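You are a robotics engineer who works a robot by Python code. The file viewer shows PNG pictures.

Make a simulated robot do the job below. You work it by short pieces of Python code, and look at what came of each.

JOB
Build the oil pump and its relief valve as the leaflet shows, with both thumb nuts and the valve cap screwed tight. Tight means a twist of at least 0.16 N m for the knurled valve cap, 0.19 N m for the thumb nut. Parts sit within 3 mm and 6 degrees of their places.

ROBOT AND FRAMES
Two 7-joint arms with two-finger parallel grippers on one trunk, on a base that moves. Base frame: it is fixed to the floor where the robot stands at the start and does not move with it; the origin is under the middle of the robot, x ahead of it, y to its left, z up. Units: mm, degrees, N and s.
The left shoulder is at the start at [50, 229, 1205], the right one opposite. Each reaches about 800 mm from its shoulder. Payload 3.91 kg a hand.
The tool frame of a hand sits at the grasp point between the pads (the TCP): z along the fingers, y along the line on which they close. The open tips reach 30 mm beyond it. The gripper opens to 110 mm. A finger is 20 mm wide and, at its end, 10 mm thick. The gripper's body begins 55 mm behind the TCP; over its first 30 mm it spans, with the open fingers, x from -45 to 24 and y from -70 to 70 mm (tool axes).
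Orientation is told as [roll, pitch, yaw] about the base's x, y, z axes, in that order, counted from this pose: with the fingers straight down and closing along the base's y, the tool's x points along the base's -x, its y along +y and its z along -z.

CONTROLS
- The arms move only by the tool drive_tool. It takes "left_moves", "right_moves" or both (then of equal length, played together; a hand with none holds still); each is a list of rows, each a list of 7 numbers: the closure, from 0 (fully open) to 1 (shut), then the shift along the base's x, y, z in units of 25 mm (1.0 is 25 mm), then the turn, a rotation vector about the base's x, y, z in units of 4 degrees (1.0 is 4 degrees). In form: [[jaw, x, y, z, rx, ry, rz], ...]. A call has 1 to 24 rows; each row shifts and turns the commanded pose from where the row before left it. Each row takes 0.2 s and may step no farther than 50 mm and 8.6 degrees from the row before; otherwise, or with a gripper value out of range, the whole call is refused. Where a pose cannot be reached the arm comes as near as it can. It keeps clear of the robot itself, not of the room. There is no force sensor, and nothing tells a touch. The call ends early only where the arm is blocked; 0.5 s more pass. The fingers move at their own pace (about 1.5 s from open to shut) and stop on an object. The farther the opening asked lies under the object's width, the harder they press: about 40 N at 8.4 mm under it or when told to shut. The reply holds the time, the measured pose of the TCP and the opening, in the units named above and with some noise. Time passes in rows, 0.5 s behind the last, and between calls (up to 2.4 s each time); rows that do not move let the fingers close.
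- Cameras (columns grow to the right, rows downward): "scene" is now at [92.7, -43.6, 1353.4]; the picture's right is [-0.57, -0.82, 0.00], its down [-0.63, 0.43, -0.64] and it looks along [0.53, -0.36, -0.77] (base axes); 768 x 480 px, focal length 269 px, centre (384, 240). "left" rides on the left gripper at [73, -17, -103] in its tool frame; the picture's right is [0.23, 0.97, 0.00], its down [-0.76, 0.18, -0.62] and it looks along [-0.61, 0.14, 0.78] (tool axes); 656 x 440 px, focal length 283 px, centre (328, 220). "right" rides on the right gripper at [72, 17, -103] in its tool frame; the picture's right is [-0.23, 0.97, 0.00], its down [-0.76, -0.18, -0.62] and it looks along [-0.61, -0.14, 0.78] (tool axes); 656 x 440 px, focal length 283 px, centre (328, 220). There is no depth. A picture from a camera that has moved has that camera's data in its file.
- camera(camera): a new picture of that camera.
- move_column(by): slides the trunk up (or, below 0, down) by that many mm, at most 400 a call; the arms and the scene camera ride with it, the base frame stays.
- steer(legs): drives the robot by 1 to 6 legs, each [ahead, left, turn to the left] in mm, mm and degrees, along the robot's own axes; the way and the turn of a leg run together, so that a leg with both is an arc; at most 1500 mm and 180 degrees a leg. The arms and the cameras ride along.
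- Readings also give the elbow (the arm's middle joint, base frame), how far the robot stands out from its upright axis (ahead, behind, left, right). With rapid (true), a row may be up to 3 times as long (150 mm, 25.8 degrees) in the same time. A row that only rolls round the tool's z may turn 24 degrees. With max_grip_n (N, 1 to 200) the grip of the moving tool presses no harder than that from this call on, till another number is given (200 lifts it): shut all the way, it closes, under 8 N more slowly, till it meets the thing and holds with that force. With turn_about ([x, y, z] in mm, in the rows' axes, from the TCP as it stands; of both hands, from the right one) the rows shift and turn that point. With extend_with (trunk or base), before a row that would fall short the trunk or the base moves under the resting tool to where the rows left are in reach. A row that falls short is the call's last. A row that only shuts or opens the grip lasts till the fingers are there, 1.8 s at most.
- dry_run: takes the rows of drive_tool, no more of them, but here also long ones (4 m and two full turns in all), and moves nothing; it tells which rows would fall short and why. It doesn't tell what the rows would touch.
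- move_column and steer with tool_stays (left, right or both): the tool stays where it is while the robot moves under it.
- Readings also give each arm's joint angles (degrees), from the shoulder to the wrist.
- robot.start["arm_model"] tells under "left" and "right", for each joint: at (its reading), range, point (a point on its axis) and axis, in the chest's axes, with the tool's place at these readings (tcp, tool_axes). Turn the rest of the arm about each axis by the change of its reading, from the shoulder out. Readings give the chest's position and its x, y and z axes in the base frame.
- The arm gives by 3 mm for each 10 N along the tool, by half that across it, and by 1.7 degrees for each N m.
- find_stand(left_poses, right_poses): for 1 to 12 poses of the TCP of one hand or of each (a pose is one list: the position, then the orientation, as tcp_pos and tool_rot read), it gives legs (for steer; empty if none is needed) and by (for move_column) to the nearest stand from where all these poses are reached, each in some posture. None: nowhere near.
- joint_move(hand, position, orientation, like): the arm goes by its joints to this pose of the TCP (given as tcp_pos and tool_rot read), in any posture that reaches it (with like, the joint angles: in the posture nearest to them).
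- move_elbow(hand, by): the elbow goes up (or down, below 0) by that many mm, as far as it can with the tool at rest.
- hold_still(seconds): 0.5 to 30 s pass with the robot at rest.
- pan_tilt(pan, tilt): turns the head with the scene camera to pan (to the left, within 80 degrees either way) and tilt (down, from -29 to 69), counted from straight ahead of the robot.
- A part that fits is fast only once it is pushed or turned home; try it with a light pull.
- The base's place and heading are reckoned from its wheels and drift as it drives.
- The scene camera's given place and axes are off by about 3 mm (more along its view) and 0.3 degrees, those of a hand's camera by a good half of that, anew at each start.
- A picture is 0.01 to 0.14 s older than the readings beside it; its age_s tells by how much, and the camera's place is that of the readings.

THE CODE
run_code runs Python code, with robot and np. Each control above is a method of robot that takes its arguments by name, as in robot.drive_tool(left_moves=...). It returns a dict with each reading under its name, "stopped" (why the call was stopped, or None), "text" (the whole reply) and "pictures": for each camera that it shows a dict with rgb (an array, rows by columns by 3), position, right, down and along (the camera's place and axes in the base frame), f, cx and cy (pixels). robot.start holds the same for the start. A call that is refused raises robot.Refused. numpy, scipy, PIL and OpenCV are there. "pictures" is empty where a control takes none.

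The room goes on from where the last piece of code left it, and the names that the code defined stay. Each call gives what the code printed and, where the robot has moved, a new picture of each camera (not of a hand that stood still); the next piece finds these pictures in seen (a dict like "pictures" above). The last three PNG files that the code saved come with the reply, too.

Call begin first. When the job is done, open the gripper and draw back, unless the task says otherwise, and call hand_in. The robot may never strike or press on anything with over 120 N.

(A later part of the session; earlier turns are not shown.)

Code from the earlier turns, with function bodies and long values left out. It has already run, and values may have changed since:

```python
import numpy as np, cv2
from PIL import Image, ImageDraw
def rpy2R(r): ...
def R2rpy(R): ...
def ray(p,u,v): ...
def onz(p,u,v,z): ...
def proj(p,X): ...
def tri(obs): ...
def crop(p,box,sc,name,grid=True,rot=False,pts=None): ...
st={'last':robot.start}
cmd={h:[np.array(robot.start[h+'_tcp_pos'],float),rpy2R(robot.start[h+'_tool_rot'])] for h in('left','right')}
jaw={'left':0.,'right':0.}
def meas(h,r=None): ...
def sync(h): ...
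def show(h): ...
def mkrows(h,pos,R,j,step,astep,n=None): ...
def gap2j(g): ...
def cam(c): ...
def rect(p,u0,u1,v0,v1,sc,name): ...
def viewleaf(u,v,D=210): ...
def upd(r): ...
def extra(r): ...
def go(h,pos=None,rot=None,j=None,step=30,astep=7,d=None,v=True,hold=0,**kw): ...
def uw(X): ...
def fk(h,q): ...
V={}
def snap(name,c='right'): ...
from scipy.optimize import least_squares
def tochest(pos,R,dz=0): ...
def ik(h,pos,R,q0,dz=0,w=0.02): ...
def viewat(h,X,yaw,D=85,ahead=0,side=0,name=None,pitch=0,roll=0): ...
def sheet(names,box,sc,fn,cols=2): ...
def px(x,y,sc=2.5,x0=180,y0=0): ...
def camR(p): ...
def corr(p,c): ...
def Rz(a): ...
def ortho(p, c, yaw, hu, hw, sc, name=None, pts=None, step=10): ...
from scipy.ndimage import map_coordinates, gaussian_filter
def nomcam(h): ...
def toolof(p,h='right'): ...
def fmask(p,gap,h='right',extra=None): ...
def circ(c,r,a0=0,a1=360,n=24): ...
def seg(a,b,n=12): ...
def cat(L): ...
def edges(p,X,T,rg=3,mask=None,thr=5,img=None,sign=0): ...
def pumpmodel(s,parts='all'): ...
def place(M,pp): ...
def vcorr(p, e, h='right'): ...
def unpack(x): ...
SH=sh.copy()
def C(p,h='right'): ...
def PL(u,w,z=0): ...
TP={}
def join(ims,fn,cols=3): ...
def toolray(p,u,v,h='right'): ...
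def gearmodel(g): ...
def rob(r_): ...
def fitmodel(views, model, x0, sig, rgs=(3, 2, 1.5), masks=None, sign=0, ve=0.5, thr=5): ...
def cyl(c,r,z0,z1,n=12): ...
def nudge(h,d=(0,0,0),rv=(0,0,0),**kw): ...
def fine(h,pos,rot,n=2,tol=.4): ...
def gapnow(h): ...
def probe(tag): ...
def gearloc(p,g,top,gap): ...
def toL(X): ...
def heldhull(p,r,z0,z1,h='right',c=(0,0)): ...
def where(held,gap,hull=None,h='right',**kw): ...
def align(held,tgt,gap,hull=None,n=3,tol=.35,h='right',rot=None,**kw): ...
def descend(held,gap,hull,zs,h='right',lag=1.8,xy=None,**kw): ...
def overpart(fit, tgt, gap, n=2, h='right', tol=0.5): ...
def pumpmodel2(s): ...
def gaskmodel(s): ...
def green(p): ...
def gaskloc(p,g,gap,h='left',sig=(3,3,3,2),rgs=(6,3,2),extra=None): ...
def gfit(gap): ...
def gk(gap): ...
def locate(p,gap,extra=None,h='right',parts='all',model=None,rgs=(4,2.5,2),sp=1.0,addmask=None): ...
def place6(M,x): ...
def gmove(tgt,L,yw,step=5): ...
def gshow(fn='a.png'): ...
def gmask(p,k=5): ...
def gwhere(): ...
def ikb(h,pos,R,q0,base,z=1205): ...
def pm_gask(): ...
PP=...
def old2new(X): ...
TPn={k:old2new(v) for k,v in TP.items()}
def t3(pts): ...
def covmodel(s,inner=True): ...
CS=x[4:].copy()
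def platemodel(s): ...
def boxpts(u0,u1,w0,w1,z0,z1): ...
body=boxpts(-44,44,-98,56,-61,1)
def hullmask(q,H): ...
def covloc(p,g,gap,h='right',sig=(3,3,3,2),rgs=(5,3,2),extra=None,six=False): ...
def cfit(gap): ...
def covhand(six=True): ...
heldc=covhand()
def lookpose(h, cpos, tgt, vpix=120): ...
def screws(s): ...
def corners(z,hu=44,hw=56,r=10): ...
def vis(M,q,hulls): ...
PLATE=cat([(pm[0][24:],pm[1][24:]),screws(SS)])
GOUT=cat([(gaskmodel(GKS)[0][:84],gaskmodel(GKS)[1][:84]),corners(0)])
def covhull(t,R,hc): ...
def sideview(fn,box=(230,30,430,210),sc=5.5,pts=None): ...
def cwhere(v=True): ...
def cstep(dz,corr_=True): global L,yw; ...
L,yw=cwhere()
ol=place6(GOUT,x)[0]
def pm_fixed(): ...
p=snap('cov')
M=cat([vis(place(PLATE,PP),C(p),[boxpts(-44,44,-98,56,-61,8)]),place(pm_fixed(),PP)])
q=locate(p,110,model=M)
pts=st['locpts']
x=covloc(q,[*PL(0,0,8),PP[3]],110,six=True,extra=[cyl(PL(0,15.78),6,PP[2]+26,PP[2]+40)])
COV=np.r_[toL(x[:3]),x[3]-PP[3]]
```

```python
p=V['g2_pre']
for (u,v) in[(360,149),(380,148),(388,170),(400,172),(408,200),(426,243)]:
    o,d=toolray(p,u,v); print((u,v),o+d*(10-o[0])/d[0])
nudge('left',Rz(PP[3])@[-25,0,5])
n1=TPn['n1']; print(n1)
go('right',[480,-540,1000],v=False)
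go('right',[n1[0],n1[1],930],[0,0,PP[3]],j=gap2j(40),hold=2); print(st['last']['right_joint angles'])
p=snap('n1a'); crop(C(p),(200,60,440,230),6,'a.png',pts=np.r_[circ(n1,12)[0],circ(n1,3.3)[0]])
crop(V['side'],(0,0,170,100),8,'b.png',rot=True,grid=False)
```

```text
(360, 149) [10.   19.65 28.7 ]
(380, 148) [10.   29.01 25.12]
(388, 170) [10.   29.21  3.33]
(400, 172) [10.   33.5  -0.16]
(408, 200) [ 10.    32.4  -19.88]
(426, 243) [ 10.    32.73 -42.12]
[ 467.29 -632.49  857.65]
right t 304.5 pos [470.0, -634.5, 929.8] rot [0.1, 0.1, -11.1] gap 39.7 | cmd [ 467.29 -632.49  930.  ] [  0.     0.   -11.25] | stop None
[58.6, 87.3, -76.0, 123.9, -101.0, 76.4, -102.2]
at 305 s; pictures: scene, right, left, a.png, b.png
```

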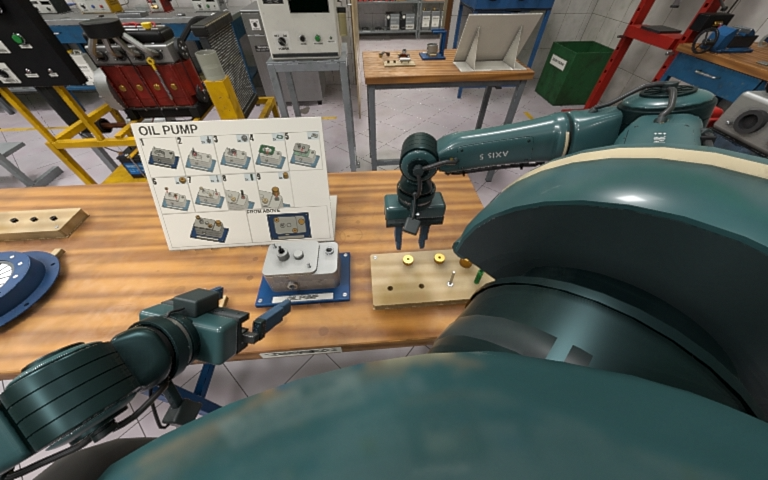

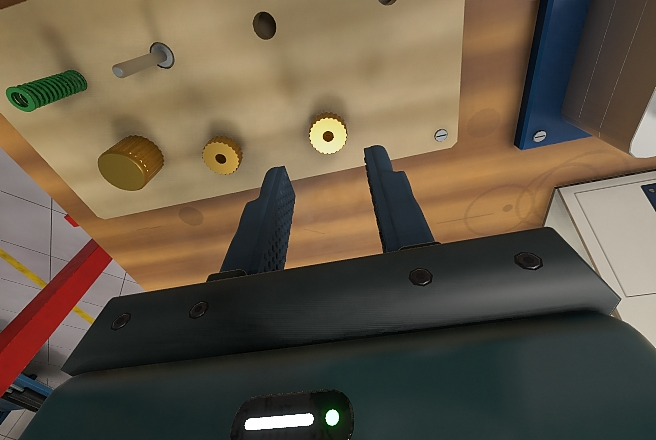

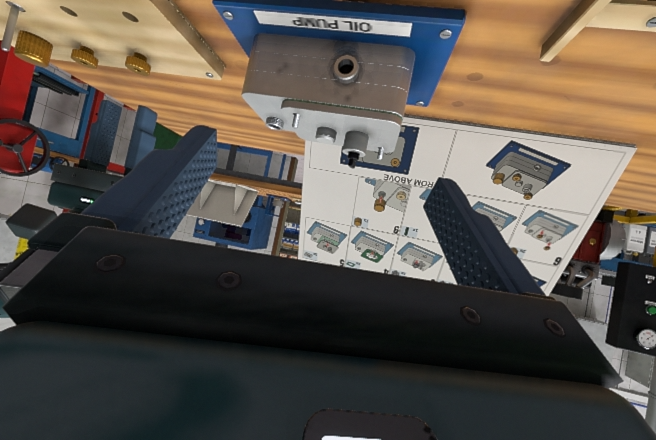

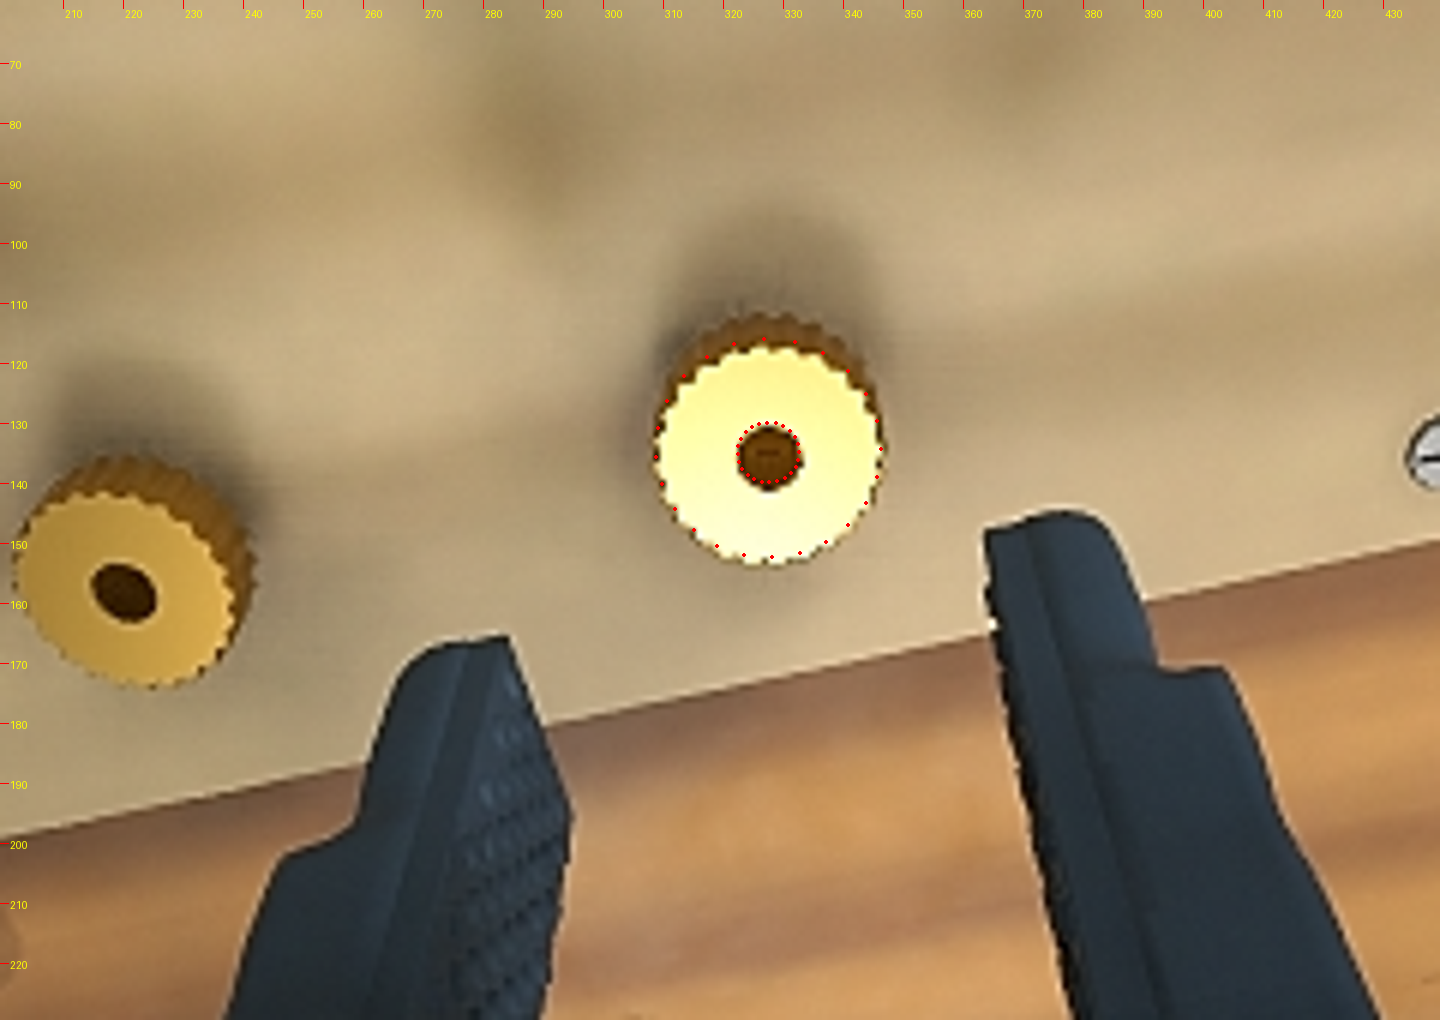

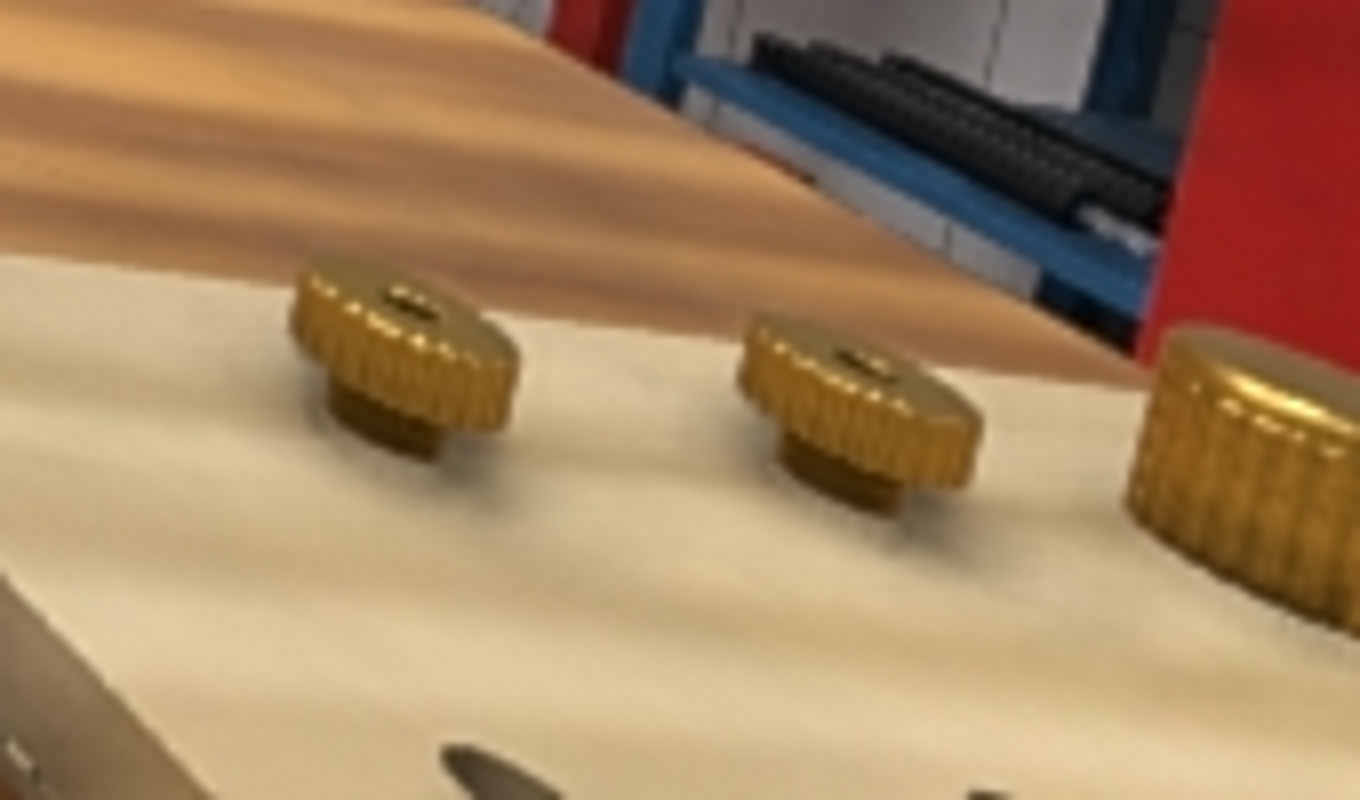

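```python
def nutmodel(s): return cat([circ([0,0,0],s[0],n=48),circ([0,0,0],s[1],n=20)])
def shift(M,x): return M[0]+x[:3],M[1]
vs=[C(V[n]) for n in('t0','t1','t2')]
x=fitmodel(vs,lambda x:shift(nutmodel(x[3:]),x),[*TP['n1'],11.8,3.3],[2,2,2,1,1],masks=[fmask(p,110) for p in vs]); print(x,st['fit']); NS=x[3:]; n1=old2new(x[:3])
def nutloc(p,g,gap,sz=.6):
    x=fitmodel([C(p)],lambda x:shift(nutmodel(NS),x),g,[2,2,sz],rgs=(4,2,1.5),masks=[fmask(p,gap)],ve=0)
    if st['fit'][0]<25 or st['fit'][1]>1.0: raise RuntimeError('nut not where expected %s'%(st['fit'][:2],))
    return x
l,x,R=overpart(lambda p:nutloc(p,n1,40),[0,.6,45],40,n=1)
l,x,R=overpart(lambda p:nutloc(p,n1,40),[0,.6,20],40,n=3,tol=.4)
crop(C(V['cur']),(270,120,390,230),8,'a.png',pts=shift(nutmodel(NS),x)[0])
go('right',j=1,max_grip_n=20,hold=2)
p=snap('cur'); t,R=toolof(p); x=fitmodel([C(p)],lambda x:shift(nutmodel(NS),x),t+R@l,[1,1,.3],rgs=(2,1.5),masks=[fmask(p,26)],ve=0); heldn=R.T@(x-t); print(heldn,st['fit'][:2])
crop(C(V['cur']),(270,120,390,230),8,'b.png',pts=shift(nutmodel(NS),x)[0])
```

```text
[ 465.34 -637.65  856.47   11.85    3.53] (np.int64(204), np.float64(0.572674189667515), array([[ 0.55,  0.08,  0.35],
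       [-0.51,  0.58,  0.22],
       [-0.03, -0.67, -0.59]]))
  in tool [ 2.11  1.44 74.27] world [ 468.2  -632.83  856.94] rot [  0.02  -0.   -11.21] (np.int64(68), np.float64(0.4292834547713769))
  in tool [-1.85  0.74 45.03] world [ 467.74 -631.32  857.02] rot [  0.07   0.1  -11.13] (np.int64(68), np.float64(0.4853336281341807))
  in tool [-1.84  0.74 45.02] world [ 467.74 -631.32  857.03] rot [  0.07   0.1  -11.13] (np.int64(68), np.float64(0.488852674393259))
  in tool [-0.26 -0.3  19.66] world [ 467.18 -631.62  856.67] rot [  0.03   0.06 -11.16] (np.int64(68), np.float64(0.6165593256615433))
  in tool [ 0.14  0.75 20.76] world [ 468.24 -631.15  857.03] rot [ -0.01   0.02 -11.21] (np.int64(68), np.float64(0.6188325237878468))
right t 309.9 pos [468.9, -631.8, 877.1] rot [0.0, 0.1, -11.1] gap 23.8 | cmd [ 467.27 -632.36  876.05] [  0.     0.   -11.25] | stop None
[-0.1   0.41 20.72] (np.int64(45), np.float64(0.5639446025771111))
at 310 s; pictures: scene, right, a.png, b.png
```

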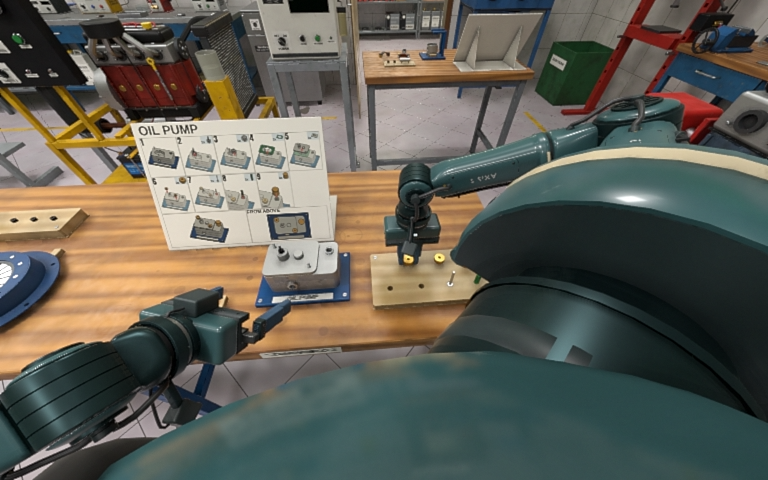

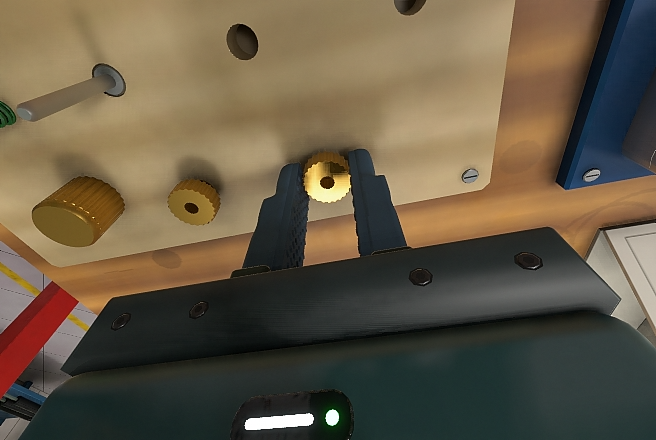

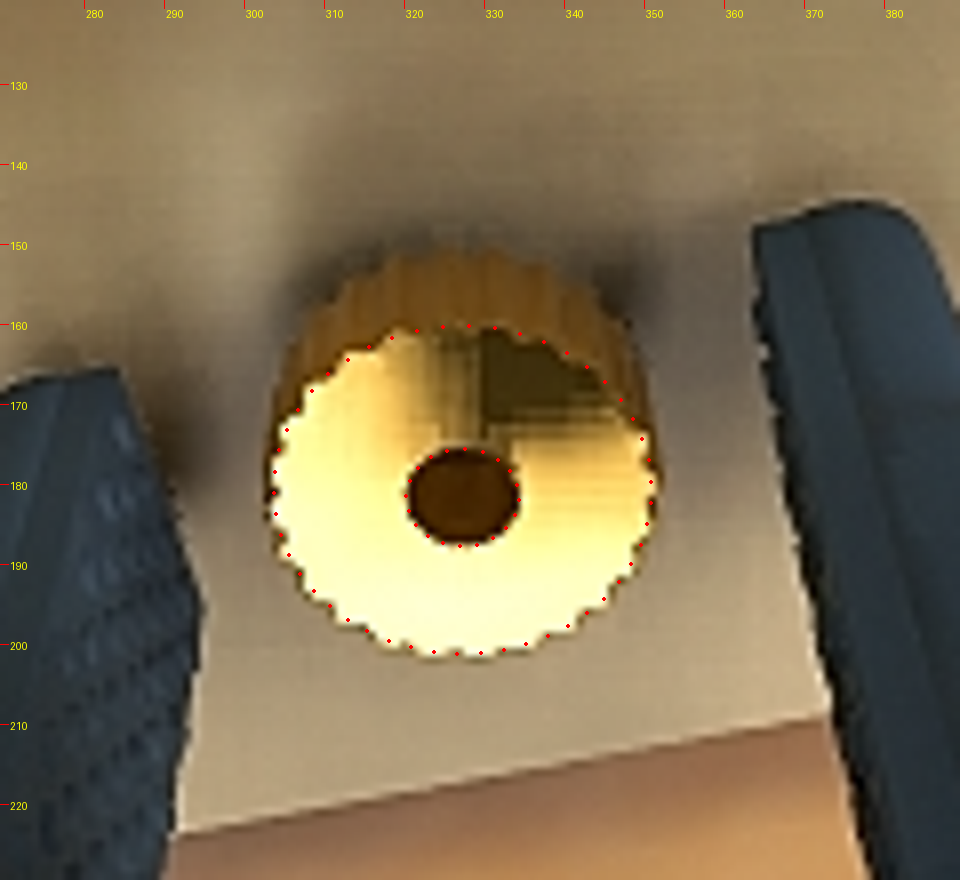

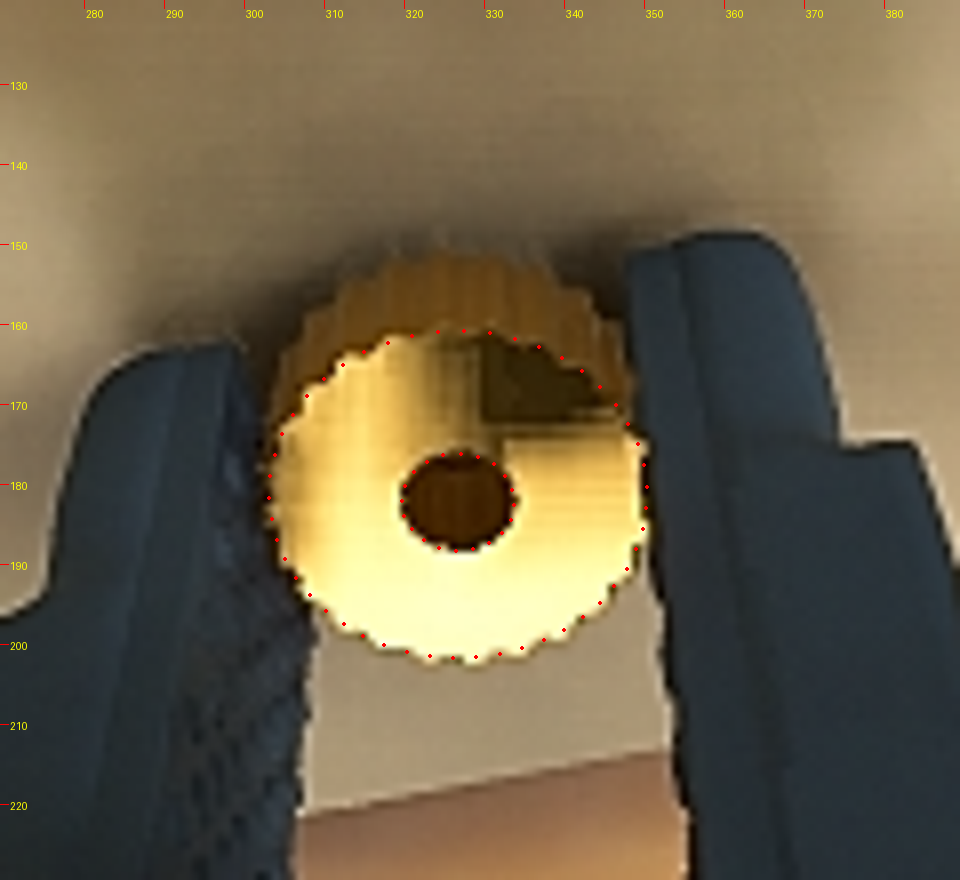

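```python
go('right',d=[0,0,25],step=6,v=False)
go('right',[470,-600,985],v=False)
go('right',PL(-30,-41,90),[0,0,55],astep=6,step=20,hold=1); print(st['last']['right_joint angles'])
bodyc=boxpts(-44,44,-98,56,-61,8)
def bosshulls(): return [cyl(PL(0,15.78),11,PP[2]+9,PP[2]+25),cyl(PL(0,15.78),6,PP[2]+28,PP[2]+40)]
def fullmodel(p,h='right',extra=[],valve=True):
    cp=C(p,h); cm=covmodel(CS); 
    outl=place(place(cat([(cm[0][:84],cm[1][:84]),corners(0,43.7,55.7,9.7)]),COV),PP)
    tops=place(place((cm[0][108:],cm[1][108:]),COV),PP)
    fx=pm_fixed(); 
    if not valve: fx=(fx[0][:-16],fx[1][:-16])
    M=cat([vis(place(PLATE,PP),cp,[bodyc]),vis(outl,cp,bosshulls()),vis(tops,cp,bosshulls()[1:]),vis(place(fx,PP),cp,bosshulls())])
    return vis(M,cp,extra) if extra else M
OBST=[]; VALVE=[True]
def where(held,gap,hull=None,h='right',quiet=False,**kw):
    p=snap('cur',h); hl=[] if hull is None else [heldhull(p,*a,h=h) for a in hull]
    q=locate(p,gap,hl,h=h,model=fullmodel(p,h,OBST,VALVE[0]),rgs=(5,2.5,1.5),**kw); t,R=toolof(q,h); st['q']=q
    L=toL(t+R@np.array(held))
    if not quiet: print('  part',L,'rot',R2rpy(R),'cmd-act',Rz(PP[3]).T@(cmd[h][0]-t),'dyaw',round((R2rpy(cmd[h][1])[2]-R2rpy(R)[2]+180)%360-180,2),st['loc'][:2])
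    return L,R
HN=[(12.5,20,31),(7,31,39)]
align(heldn,[-30,-41,41.5],24,HN,rot=rpy2R([0,0,55]),n=4)
crop(C(st['q']),(180,0,480,260),4,'a.png',pts=st['locpts'])
def sideview(fn,box=(230,30,430,210),sc=5.5,pts=None):
    p=snap('side','left')
    q=C(locate(p,110,h='left',model=fullmodel(p,'left',OBST,VALVE[0]),rgs=(3,2,1.5),sp=1.5),'left'); st['sq']=q
    crop(q,box,sc,fn,rot=True,grid=False,pts=pts); return q
sideview('b.png',(250,80,340,170),10);
```

```text
right t 315.7 pos [477.9, -411.2, 980.1] rot [0.1, -0.1, 55.0] gap 23.8 | cmd [ 476.21 -413.08  979.36] [ 0.  0. 55.] | stop None
[72.5, 45.2, -75.8, 107.7, -101.2, 95.1, -145.6]
  part [-29.01 -40.63  70.09] rot [ 0.05 -0.13 55.11] cmd-act [-1.32 -0.06 -0.8 ] dyaw -0.11 (201, 0.69)
  part [-30.45 -41.69  41.61] rot [ 0.1  -0.15 55.04] cmd-act [-0.88  0.69 -0.91] dyaw -0.15 (185, 0.69)
  part [-30.06 -40.54  42.57] rot [-0.1   0.39 54.99] cmd-act [-0.84  0.08 -1.98] dyaw -0.14 (186, 0.72)
  part [-30.16 -41.38  41.01] rot [ 0.05 -0.2  55.02] cmd-act [-0.67  0.54 -1.49] dyaw -0.16 (186, 0.7)
  part [-30.06 -40.8   41.87] rot [ 0.04 -0.16 55.  ] cmd-act [-0.59  0.4  -1.86] dyaw -0.16 (186, 0.71)
at 320 s; pictures: scene, right, a.png, b.png
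```

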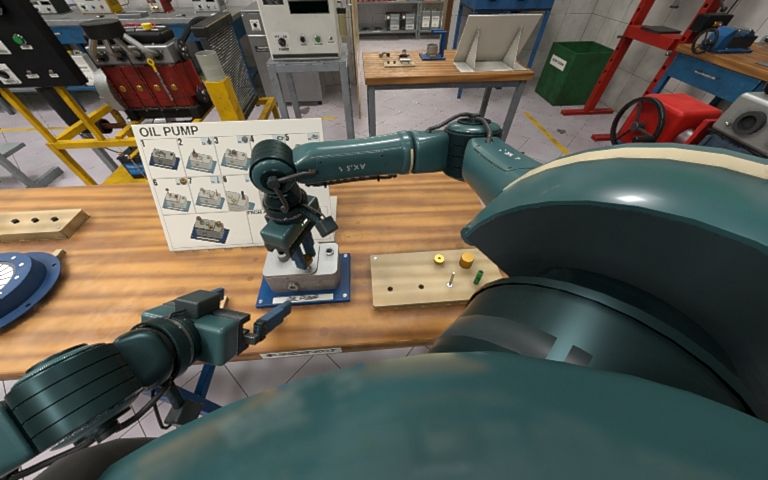

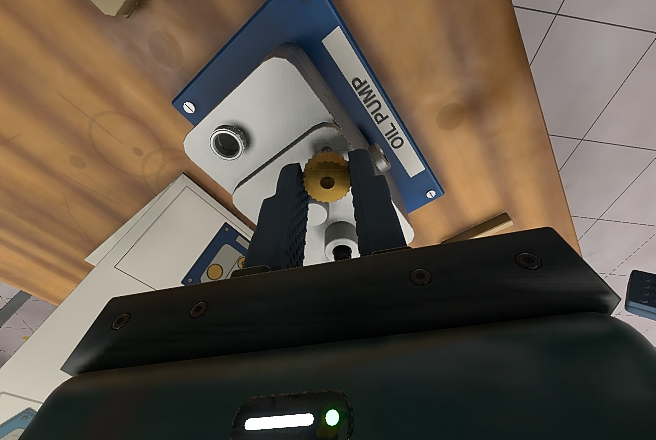

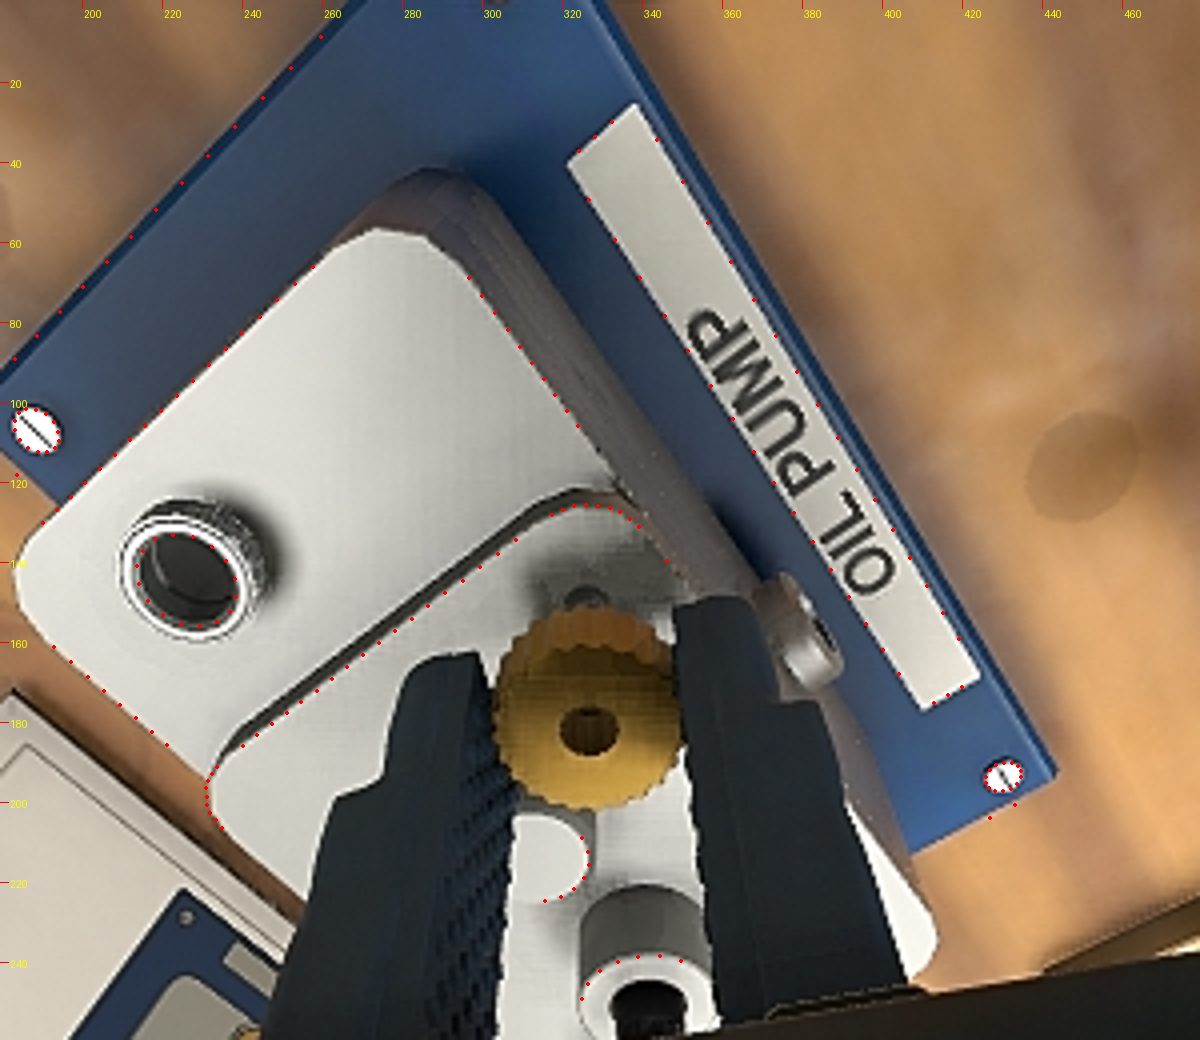

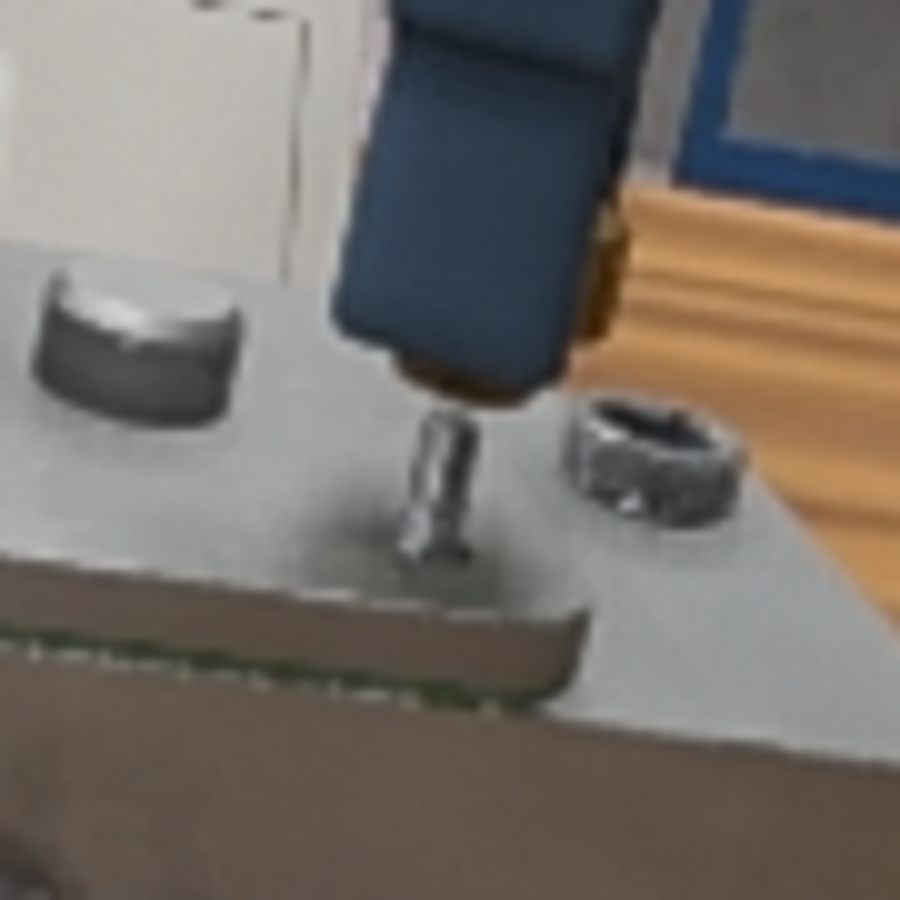

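```python
def nuthand(held,gap=26):
    p=V['cur']; t,R=toolof(p); x=fitmodel([C(p)],lambda x:shift(nutmodel(NS),x),t+R@held,[.3,1,2],rgs=(3,1.5),masks=[fmask(p,gap)],ve=0); return R.T@(x-t)
L,R=where(heldn,24,HN); z0=cmd['right'][0][2]-L[2]
for i in range(9):
    nudge('right',[0,0,-2],step=1,hold=1); L,R=where(heldn,24,HN); lag=z0-(cmd['right'][0][2]-L[2]); print('     lag',round(lag,2),nuthand(heldn))
    if lag>1.6: break
sideview('b.png',(250,80,340,170),10);
```

```text
part [-30.06 -40.79  41.85] rot [ 0.04 -0.16 55.  ] cmd-act [-0.6   0.38 -1.84] dyaw -0.16 (186, 0.72)
  part [-29.95 -40.79  40.06] rot [ 0.06 -0.16 55.01] cmd-act [-0.71  0.39 -2.05] dyaw -0.17 (187, 0.7)
     lag 0.21 [-0.13  0.49 20.56]
  part [-29.89 -40.9   37.73] rot [ 0.06 -0.16 54.98] cmd-act [-0.78  0.5  -1.72] dyaw -0.14 (185, 0.72)
     lag -0.12 [-0.01  0.48 20.42]
  part [-29.86 -41.04  35.46] rot [ 0.05 -0.17 55.01] cmd-act [-0.8   0.64 -1.45] dyaw -0.17 (181, 0.73)
     lag -0.38 [ 0.14  0.48 20.21]
  part [-29.82 -41.21  33.81] rot [ 0.07 -0.19 55.01] cmd-act [-0.84  0.82 -1.8 ] dyaw -0.17 (179, 0.72)
     lag -0.03 [ 0.03  0.47 20.32]
  part [-29.76 -41.16  32.05] rot [ 0.07 -0.17 55.02] cmd-act [-0.91  0.77 -2.04] dyaw -0.18 (173, 0.71)
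     lag 0.2 [ 0.07  0.46 20.25]
  part [-29.65 -38.07  29.64] rot [-0.13  0.04 54.95] cmd-act [-0.98 -2.43 -1.63] dyaw -0.11 (124, 0.83)
     lag -0.21 [-0.03  0.45 20.17]
  part [-29.6  -38.06  29.6 ] rot [-0.11  0.04 55.01] cmd-act [-1.04 -2.43 -3.59] dyaw -0.17 (123, 0.8)
     lag 1.75 [-0.04  0.48 20.2 ]
at 325 s; pictures: scene, right, b.png
```

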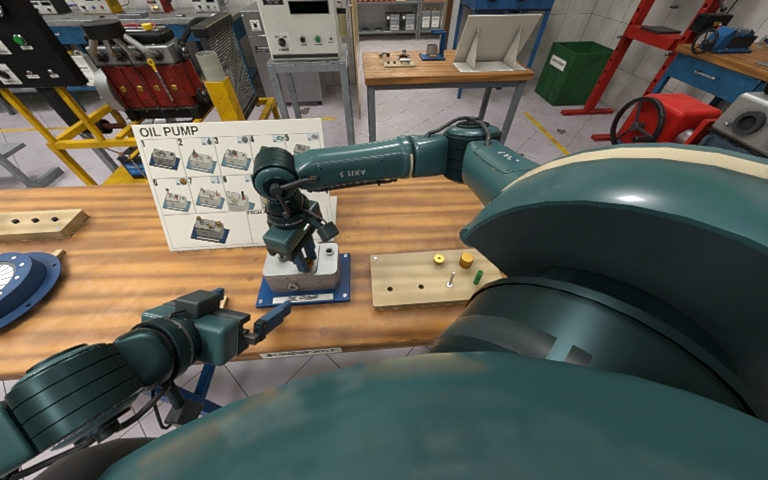

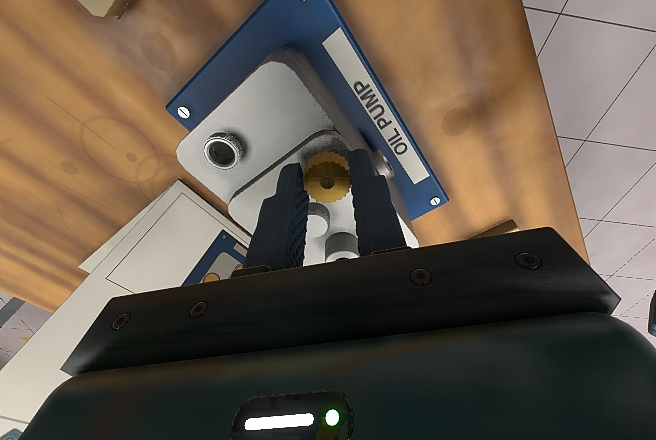

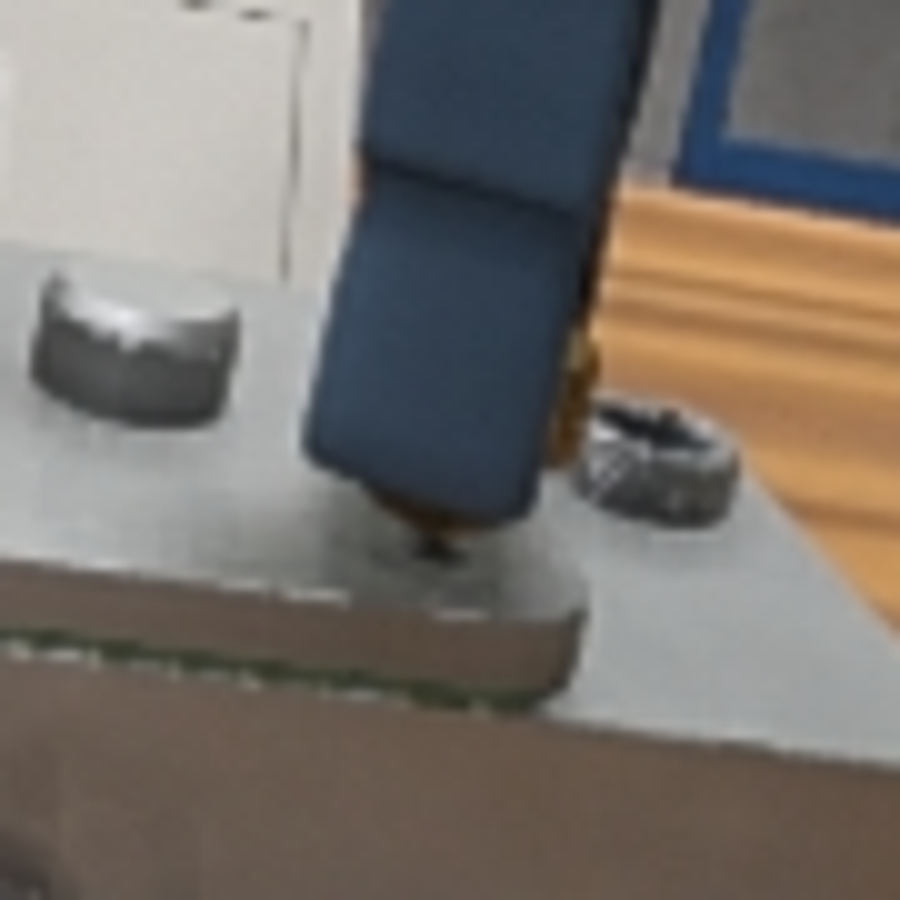

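```python
def locate(p,gap,extra=None,h='right',parts='all',model=None,rgs=(4,2.5,2),sp=1.0,addmask=None):
    X,T=place(pumpmodel(SH,parts),PP) if model is None else model
    m=fmask(p,gap,h,extra)
    if addmask is not None: m=m|addmask(p)
    t0=toolof(p,h)[0]; starts=[np.zeros(6)]
    if p is V.get('cur'): starts.append(np.r_[cmd[h][0]-st.get('off',np.zeros(3))-t0,0,0,0])
    best=None
    for k in range(6):
        if k<len(starts): e=starts[k]
        elif best[0]>.62*nvis: break
        else: e=np.r_[1.5*np.cos(k*np.pi/2),1.5*np.sin(k*np.pi/2),0,0,0,0]
        for rg in rgs:
            mm,nn,ok=edges(C(vcorr(p,e,h),h),X,T,rg,m)
            rf=lambda e:((proj(C(vcorr(p,e,h),h),X)-mm)*nn).sum(1)[ok]
            s=least_squares(lambda e:np.r_[rob(rf(e)/.5),e/[sp,sp,sp,.1,.1,.1]],e); e=s.x
        nvis=edges(C(vcorr(p,e,h),h),X,T,2,m,thr=-1)[2].sum()
        sc=(abs(rf(e))<.6).sum()
        if best is None or sc>best[0]: best=(sc,e,ok,float(np.sqrt(2*s.cost/len(s.fun))))
    sc,e,ok,rms=best
    q=vcorr(p,e,h); st['loc']=(int(sc),round(rms,2),e); st['locpts']=X[ok]
    if p is V.get('cur'): st['off']=cmd[h][0]-toolof(q,h)[0]
    return q
st['off']=Rz(PP[3])@[-.9,.7,-3.5]
L,R=where(heldn,24,HN)
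def twist(deg,dz=0,held=None,rate=12,h='right',dxy=(0,0),hold=1):
    # deg>0: clockwise from above, about the vertical through the TCP
    n=int(np.ceil(abs(deg)/rate)); d=Rz(PP[3])@np.r_[dxy,dz]
    pure=rate>8.5
    rows=[[jaw[h],*(d/n/25),0,0,-deg/n/4]]*n+[[jaw[h],0,0,0,0,0,0]]*hold
    for i in range(0,len(rows),24):
        r=upd(robot.drive_tool(**{h+'_moves':[[float(a) for a in q] for q in rows[i:i+24]]}))
        ex=[l for l in extra(r) if 'joints allow' not in l]
        if r['stopped'] or ex: print(r['stopped'],ex); sync(h); raise RuntimeError('twist stopped')
    cmd[h]=[cmd[h][0]+d,Rz(-deg)@cmd[h][1]]
def knurl(held,r=11.9,z=0):
    # phase of the knurl teeth on the rim, in the tool frame
    p=V['cur']; t,R=toolof(p); a=np.radians(np.r_[np.arange(-40,40,.5),np.arange(140,220,.5)])
    X=t+(np.array(held)+np.c_[r*np.cos(a),r*np.sin(a),0*a+z])@R.T; uv=proj(C(p),X)
    g=map_coordinates(p['rgb'].astype(float)[...,0]-p['rgb'][...,2],[uv[:,1],uv[:,0]],order=1); g=g[160:]; a=a[160:]; g=(g-gaussian_filter(g,20))*np.hanning(len(g))
    return {N:(round(abs(c),1),round(np.degrees(np.angle(c))/N,1)) for N in(24,28,30) for c in[(g*np.exp(1j*N*a)).mean()]}
print(knurl(heldn))
for i in range(4):
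    twist(45,0,rate=8); L,R=where(heldn,24,HN); print('     ',nuthand(heldn),knurl(heldn),st['last']['right_joint angles'][6])
sideview('b.png',(250,80,340,170),10);
```

```text
part [-29.72 -41.1   30.1 ] rot [-0.03 -0.26 55.01] cmd-act [-0.9   0.72 -4.09] dyaw -0.17 (129, 0.74)
{24: (np.float64(2.6), np.float64(-5.4)), 28: (np.float64(1.6), np.float64(-4.8)), 30: (np.float64(0.8), np.float64(-4.6))}
  part [-29.71 -41.05  29.93] rot [-0.12 -0.34  9.93] cmd-act [-0.55  0.75 -3.92] dyaw -0.09 (136, 0.6)
      [-0.19  0.52 20.4 ] {24: (np.float64(3.2), np.float64(-5.1)), 28: (np.float64(1.9), np.float64(-4.4)), 30: (np.float64(0.9), np.float64(-4.1))} -101.8
  part [-29.85 -41.25  29.55] rot [ -0.03  -0.19 -34.12] cmd-act [-0.17  0.84 -3.54] dyaw -1.03 (156, 0.81)
      [-0.54  0.37 21.08] {24: (np.float64(1.6), np.float64(-5.1)), 28: (np.float64(0.9), np.float64(-3.3)), 30: (np.float64(0.4), np.float64(-1.7))} -57.9
  part [-29.97 -41.28  29.08] rot [  0.01   0.15 -79.72] cmd-act [ 0.03  0.68 -3.07] dyaw -0.43 (114, 0.56)
      [-0.84  0.36 21.11] {24: (np.float64(1.3), np.float64(-4.6)), 28: (np.float64(0.8), np.float64(-4.0)), 30: (np.float64(0.4), np.float64(-3.9))} -13.7
  part [-30.25 -40.51  29.12] rot [   0.41    0.19 -124.59] cmd-act [ 0.41 -0.45 -3.11] dyaw -0.57 (90, 0.89)
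      [ 0.08  0.71 20.21] {24: (np.float64(0.9), np.float64(-4.5)), 28: (np.float64(1.0), np.float64(-4.7)), 30: (np.float64(0.8), np.float64(-4.2))} 30.3
at 331 s; pictures: scene, right, b.png
```

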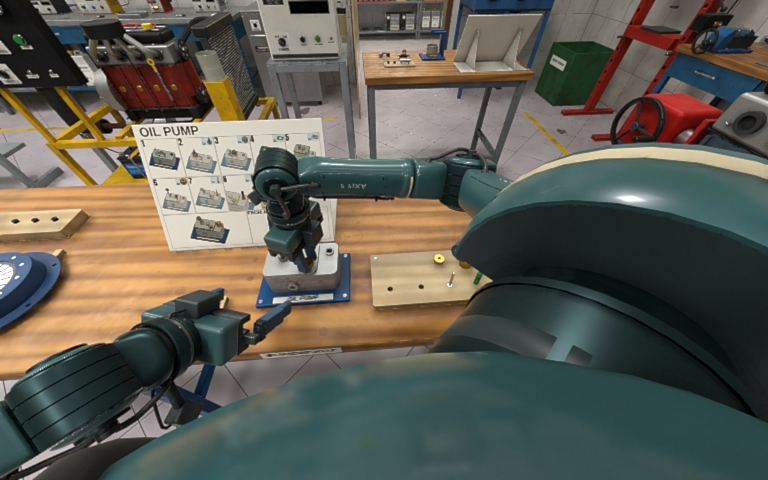

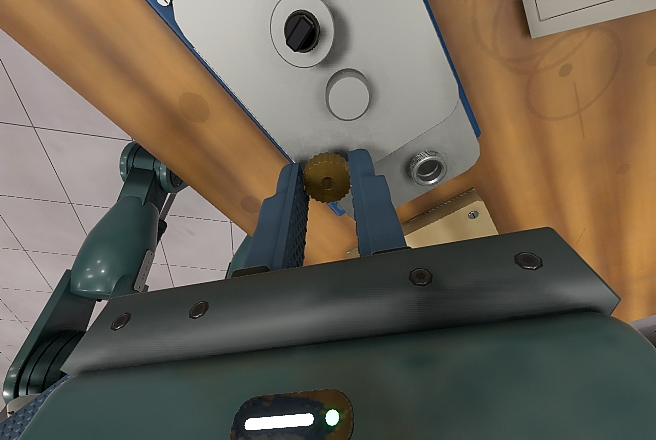

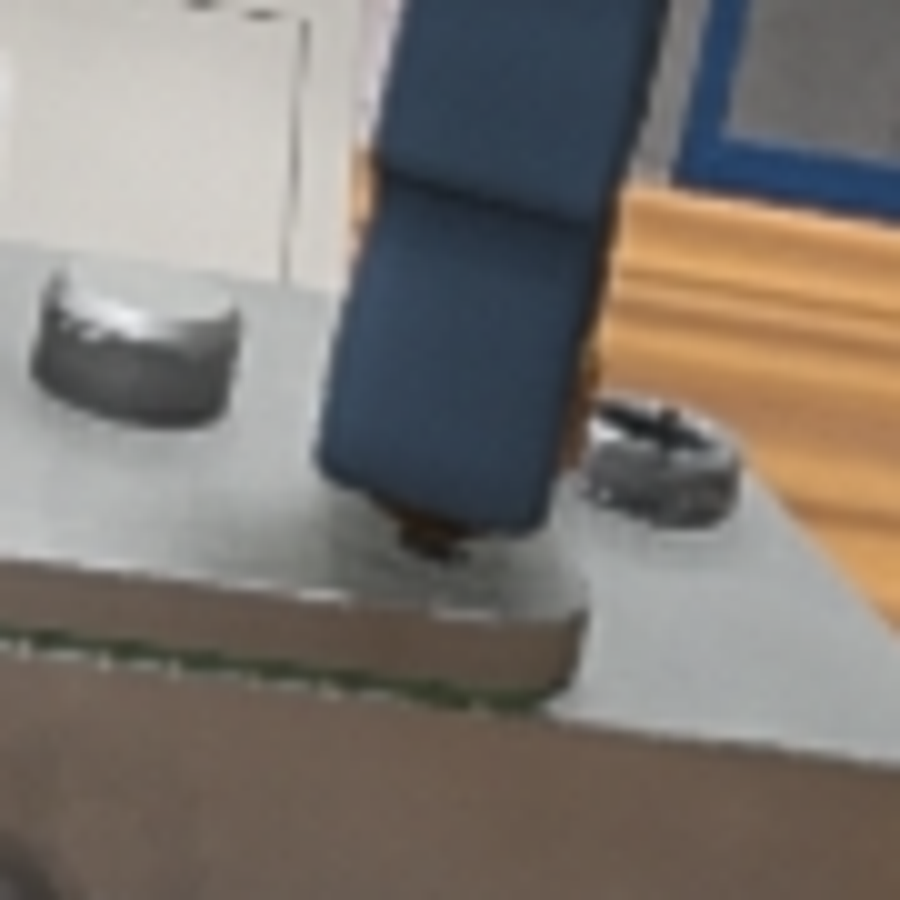

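```python
def kphase(held,r=11.9,N=24):
    p=V['cur']; t,R=toolof(p); out=[]
    for a0,z,rr in((180,0,r),(0,9,r)):
        a=np.radians(a0+np.arange(-45,45,.5))
        X=t+(np.array(held)+np.c_[rr*np.cos(a),rr*np.sin(a),0*a+z])@R.T; uv=proj(C(p),X)
        g=map_coordinates(p['rgb'].astype(float)[...,0]-p['rgb'][...,2],[uv[:,1],uv[:,0]],order=1); g=(g-gaussian_filter(g,20))*np.hanning(len(g))
        c=(g*np.exp(1j*N*a)).mean(); out.append((round(float(abs(c)),1),round(float(np.degrees(np.angle(c))/N),1)))
    return out
NI=[]
def nutpic():
    p=V['cur']; im=Image.fromarray(p['rgb']).crop((295,145,359,209)).resize((384,384),Image.BICUBIC); NI.append(im)
upd(robot.hold_still(seconds=1)); L,R=where(heldn,24,HN); print(kphase(heldn)); nutpic()
for i in range(3):
    twist(41,-.3,rate=8,hold=3); L,R=where(heldn,24,HN); print('     ',kphase(heldn),st['last']['right_joint angles'],st['last']['right_tool_rot']); nutpic()
join(NI,'a.png',4)
sideview('b.png',(250,80,340,170),10);
```

```text
part [-30.31 -40.97  28.73] rot [   0.42    0.13 -124.82] cmd-act [ 0.47 -0.02 -2.72] dyaw -0.34 (102, 0.76)
[(1.1, -3.1), (1.3, -3.6)]
  part [-30.16 -40.77  29.26] rot [   0.13   -0.08 -165.86] cmd-act [-0.09 -0.41 -3.55] dyaw -0.3 (120, 0.64)
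      [(0.4, 2.3), (1.2, -3.5)] [52.8, 40.0, -57.8, 106.3, -115.4, 103.0, 70.1] [0.0, 0.0, -165.9]
  part [-30.17 -40.71  28.87] rot [  0.01   0.12 153.26] cmd-act [-0.33 -0.39 -3.46] dyaw -0.42 (148, 0.77)
      [(0.6, -3.5), (1.1, -3.5)] [52.8, 40.1, -57.7, 106.2, -115.3, 102.9, 110.8] [0.1, 0.0, 153.3]
  part [-29.86 -41.    28.86] rot [ -0.06  -0.16 112.3 ] cmd-act [-0.88  0.2  -3.75] dyaw -0.46 (127, 0.79)
      [(3.2, -4.6), (1.2, -3.4)] [51.9, 39.6, -56.4, 106.3, -116.0, 103.7, 151.5] [-0.1, 0.0, 112.2]
at 338 s; pictures: scene, right, a.png, b.png
```

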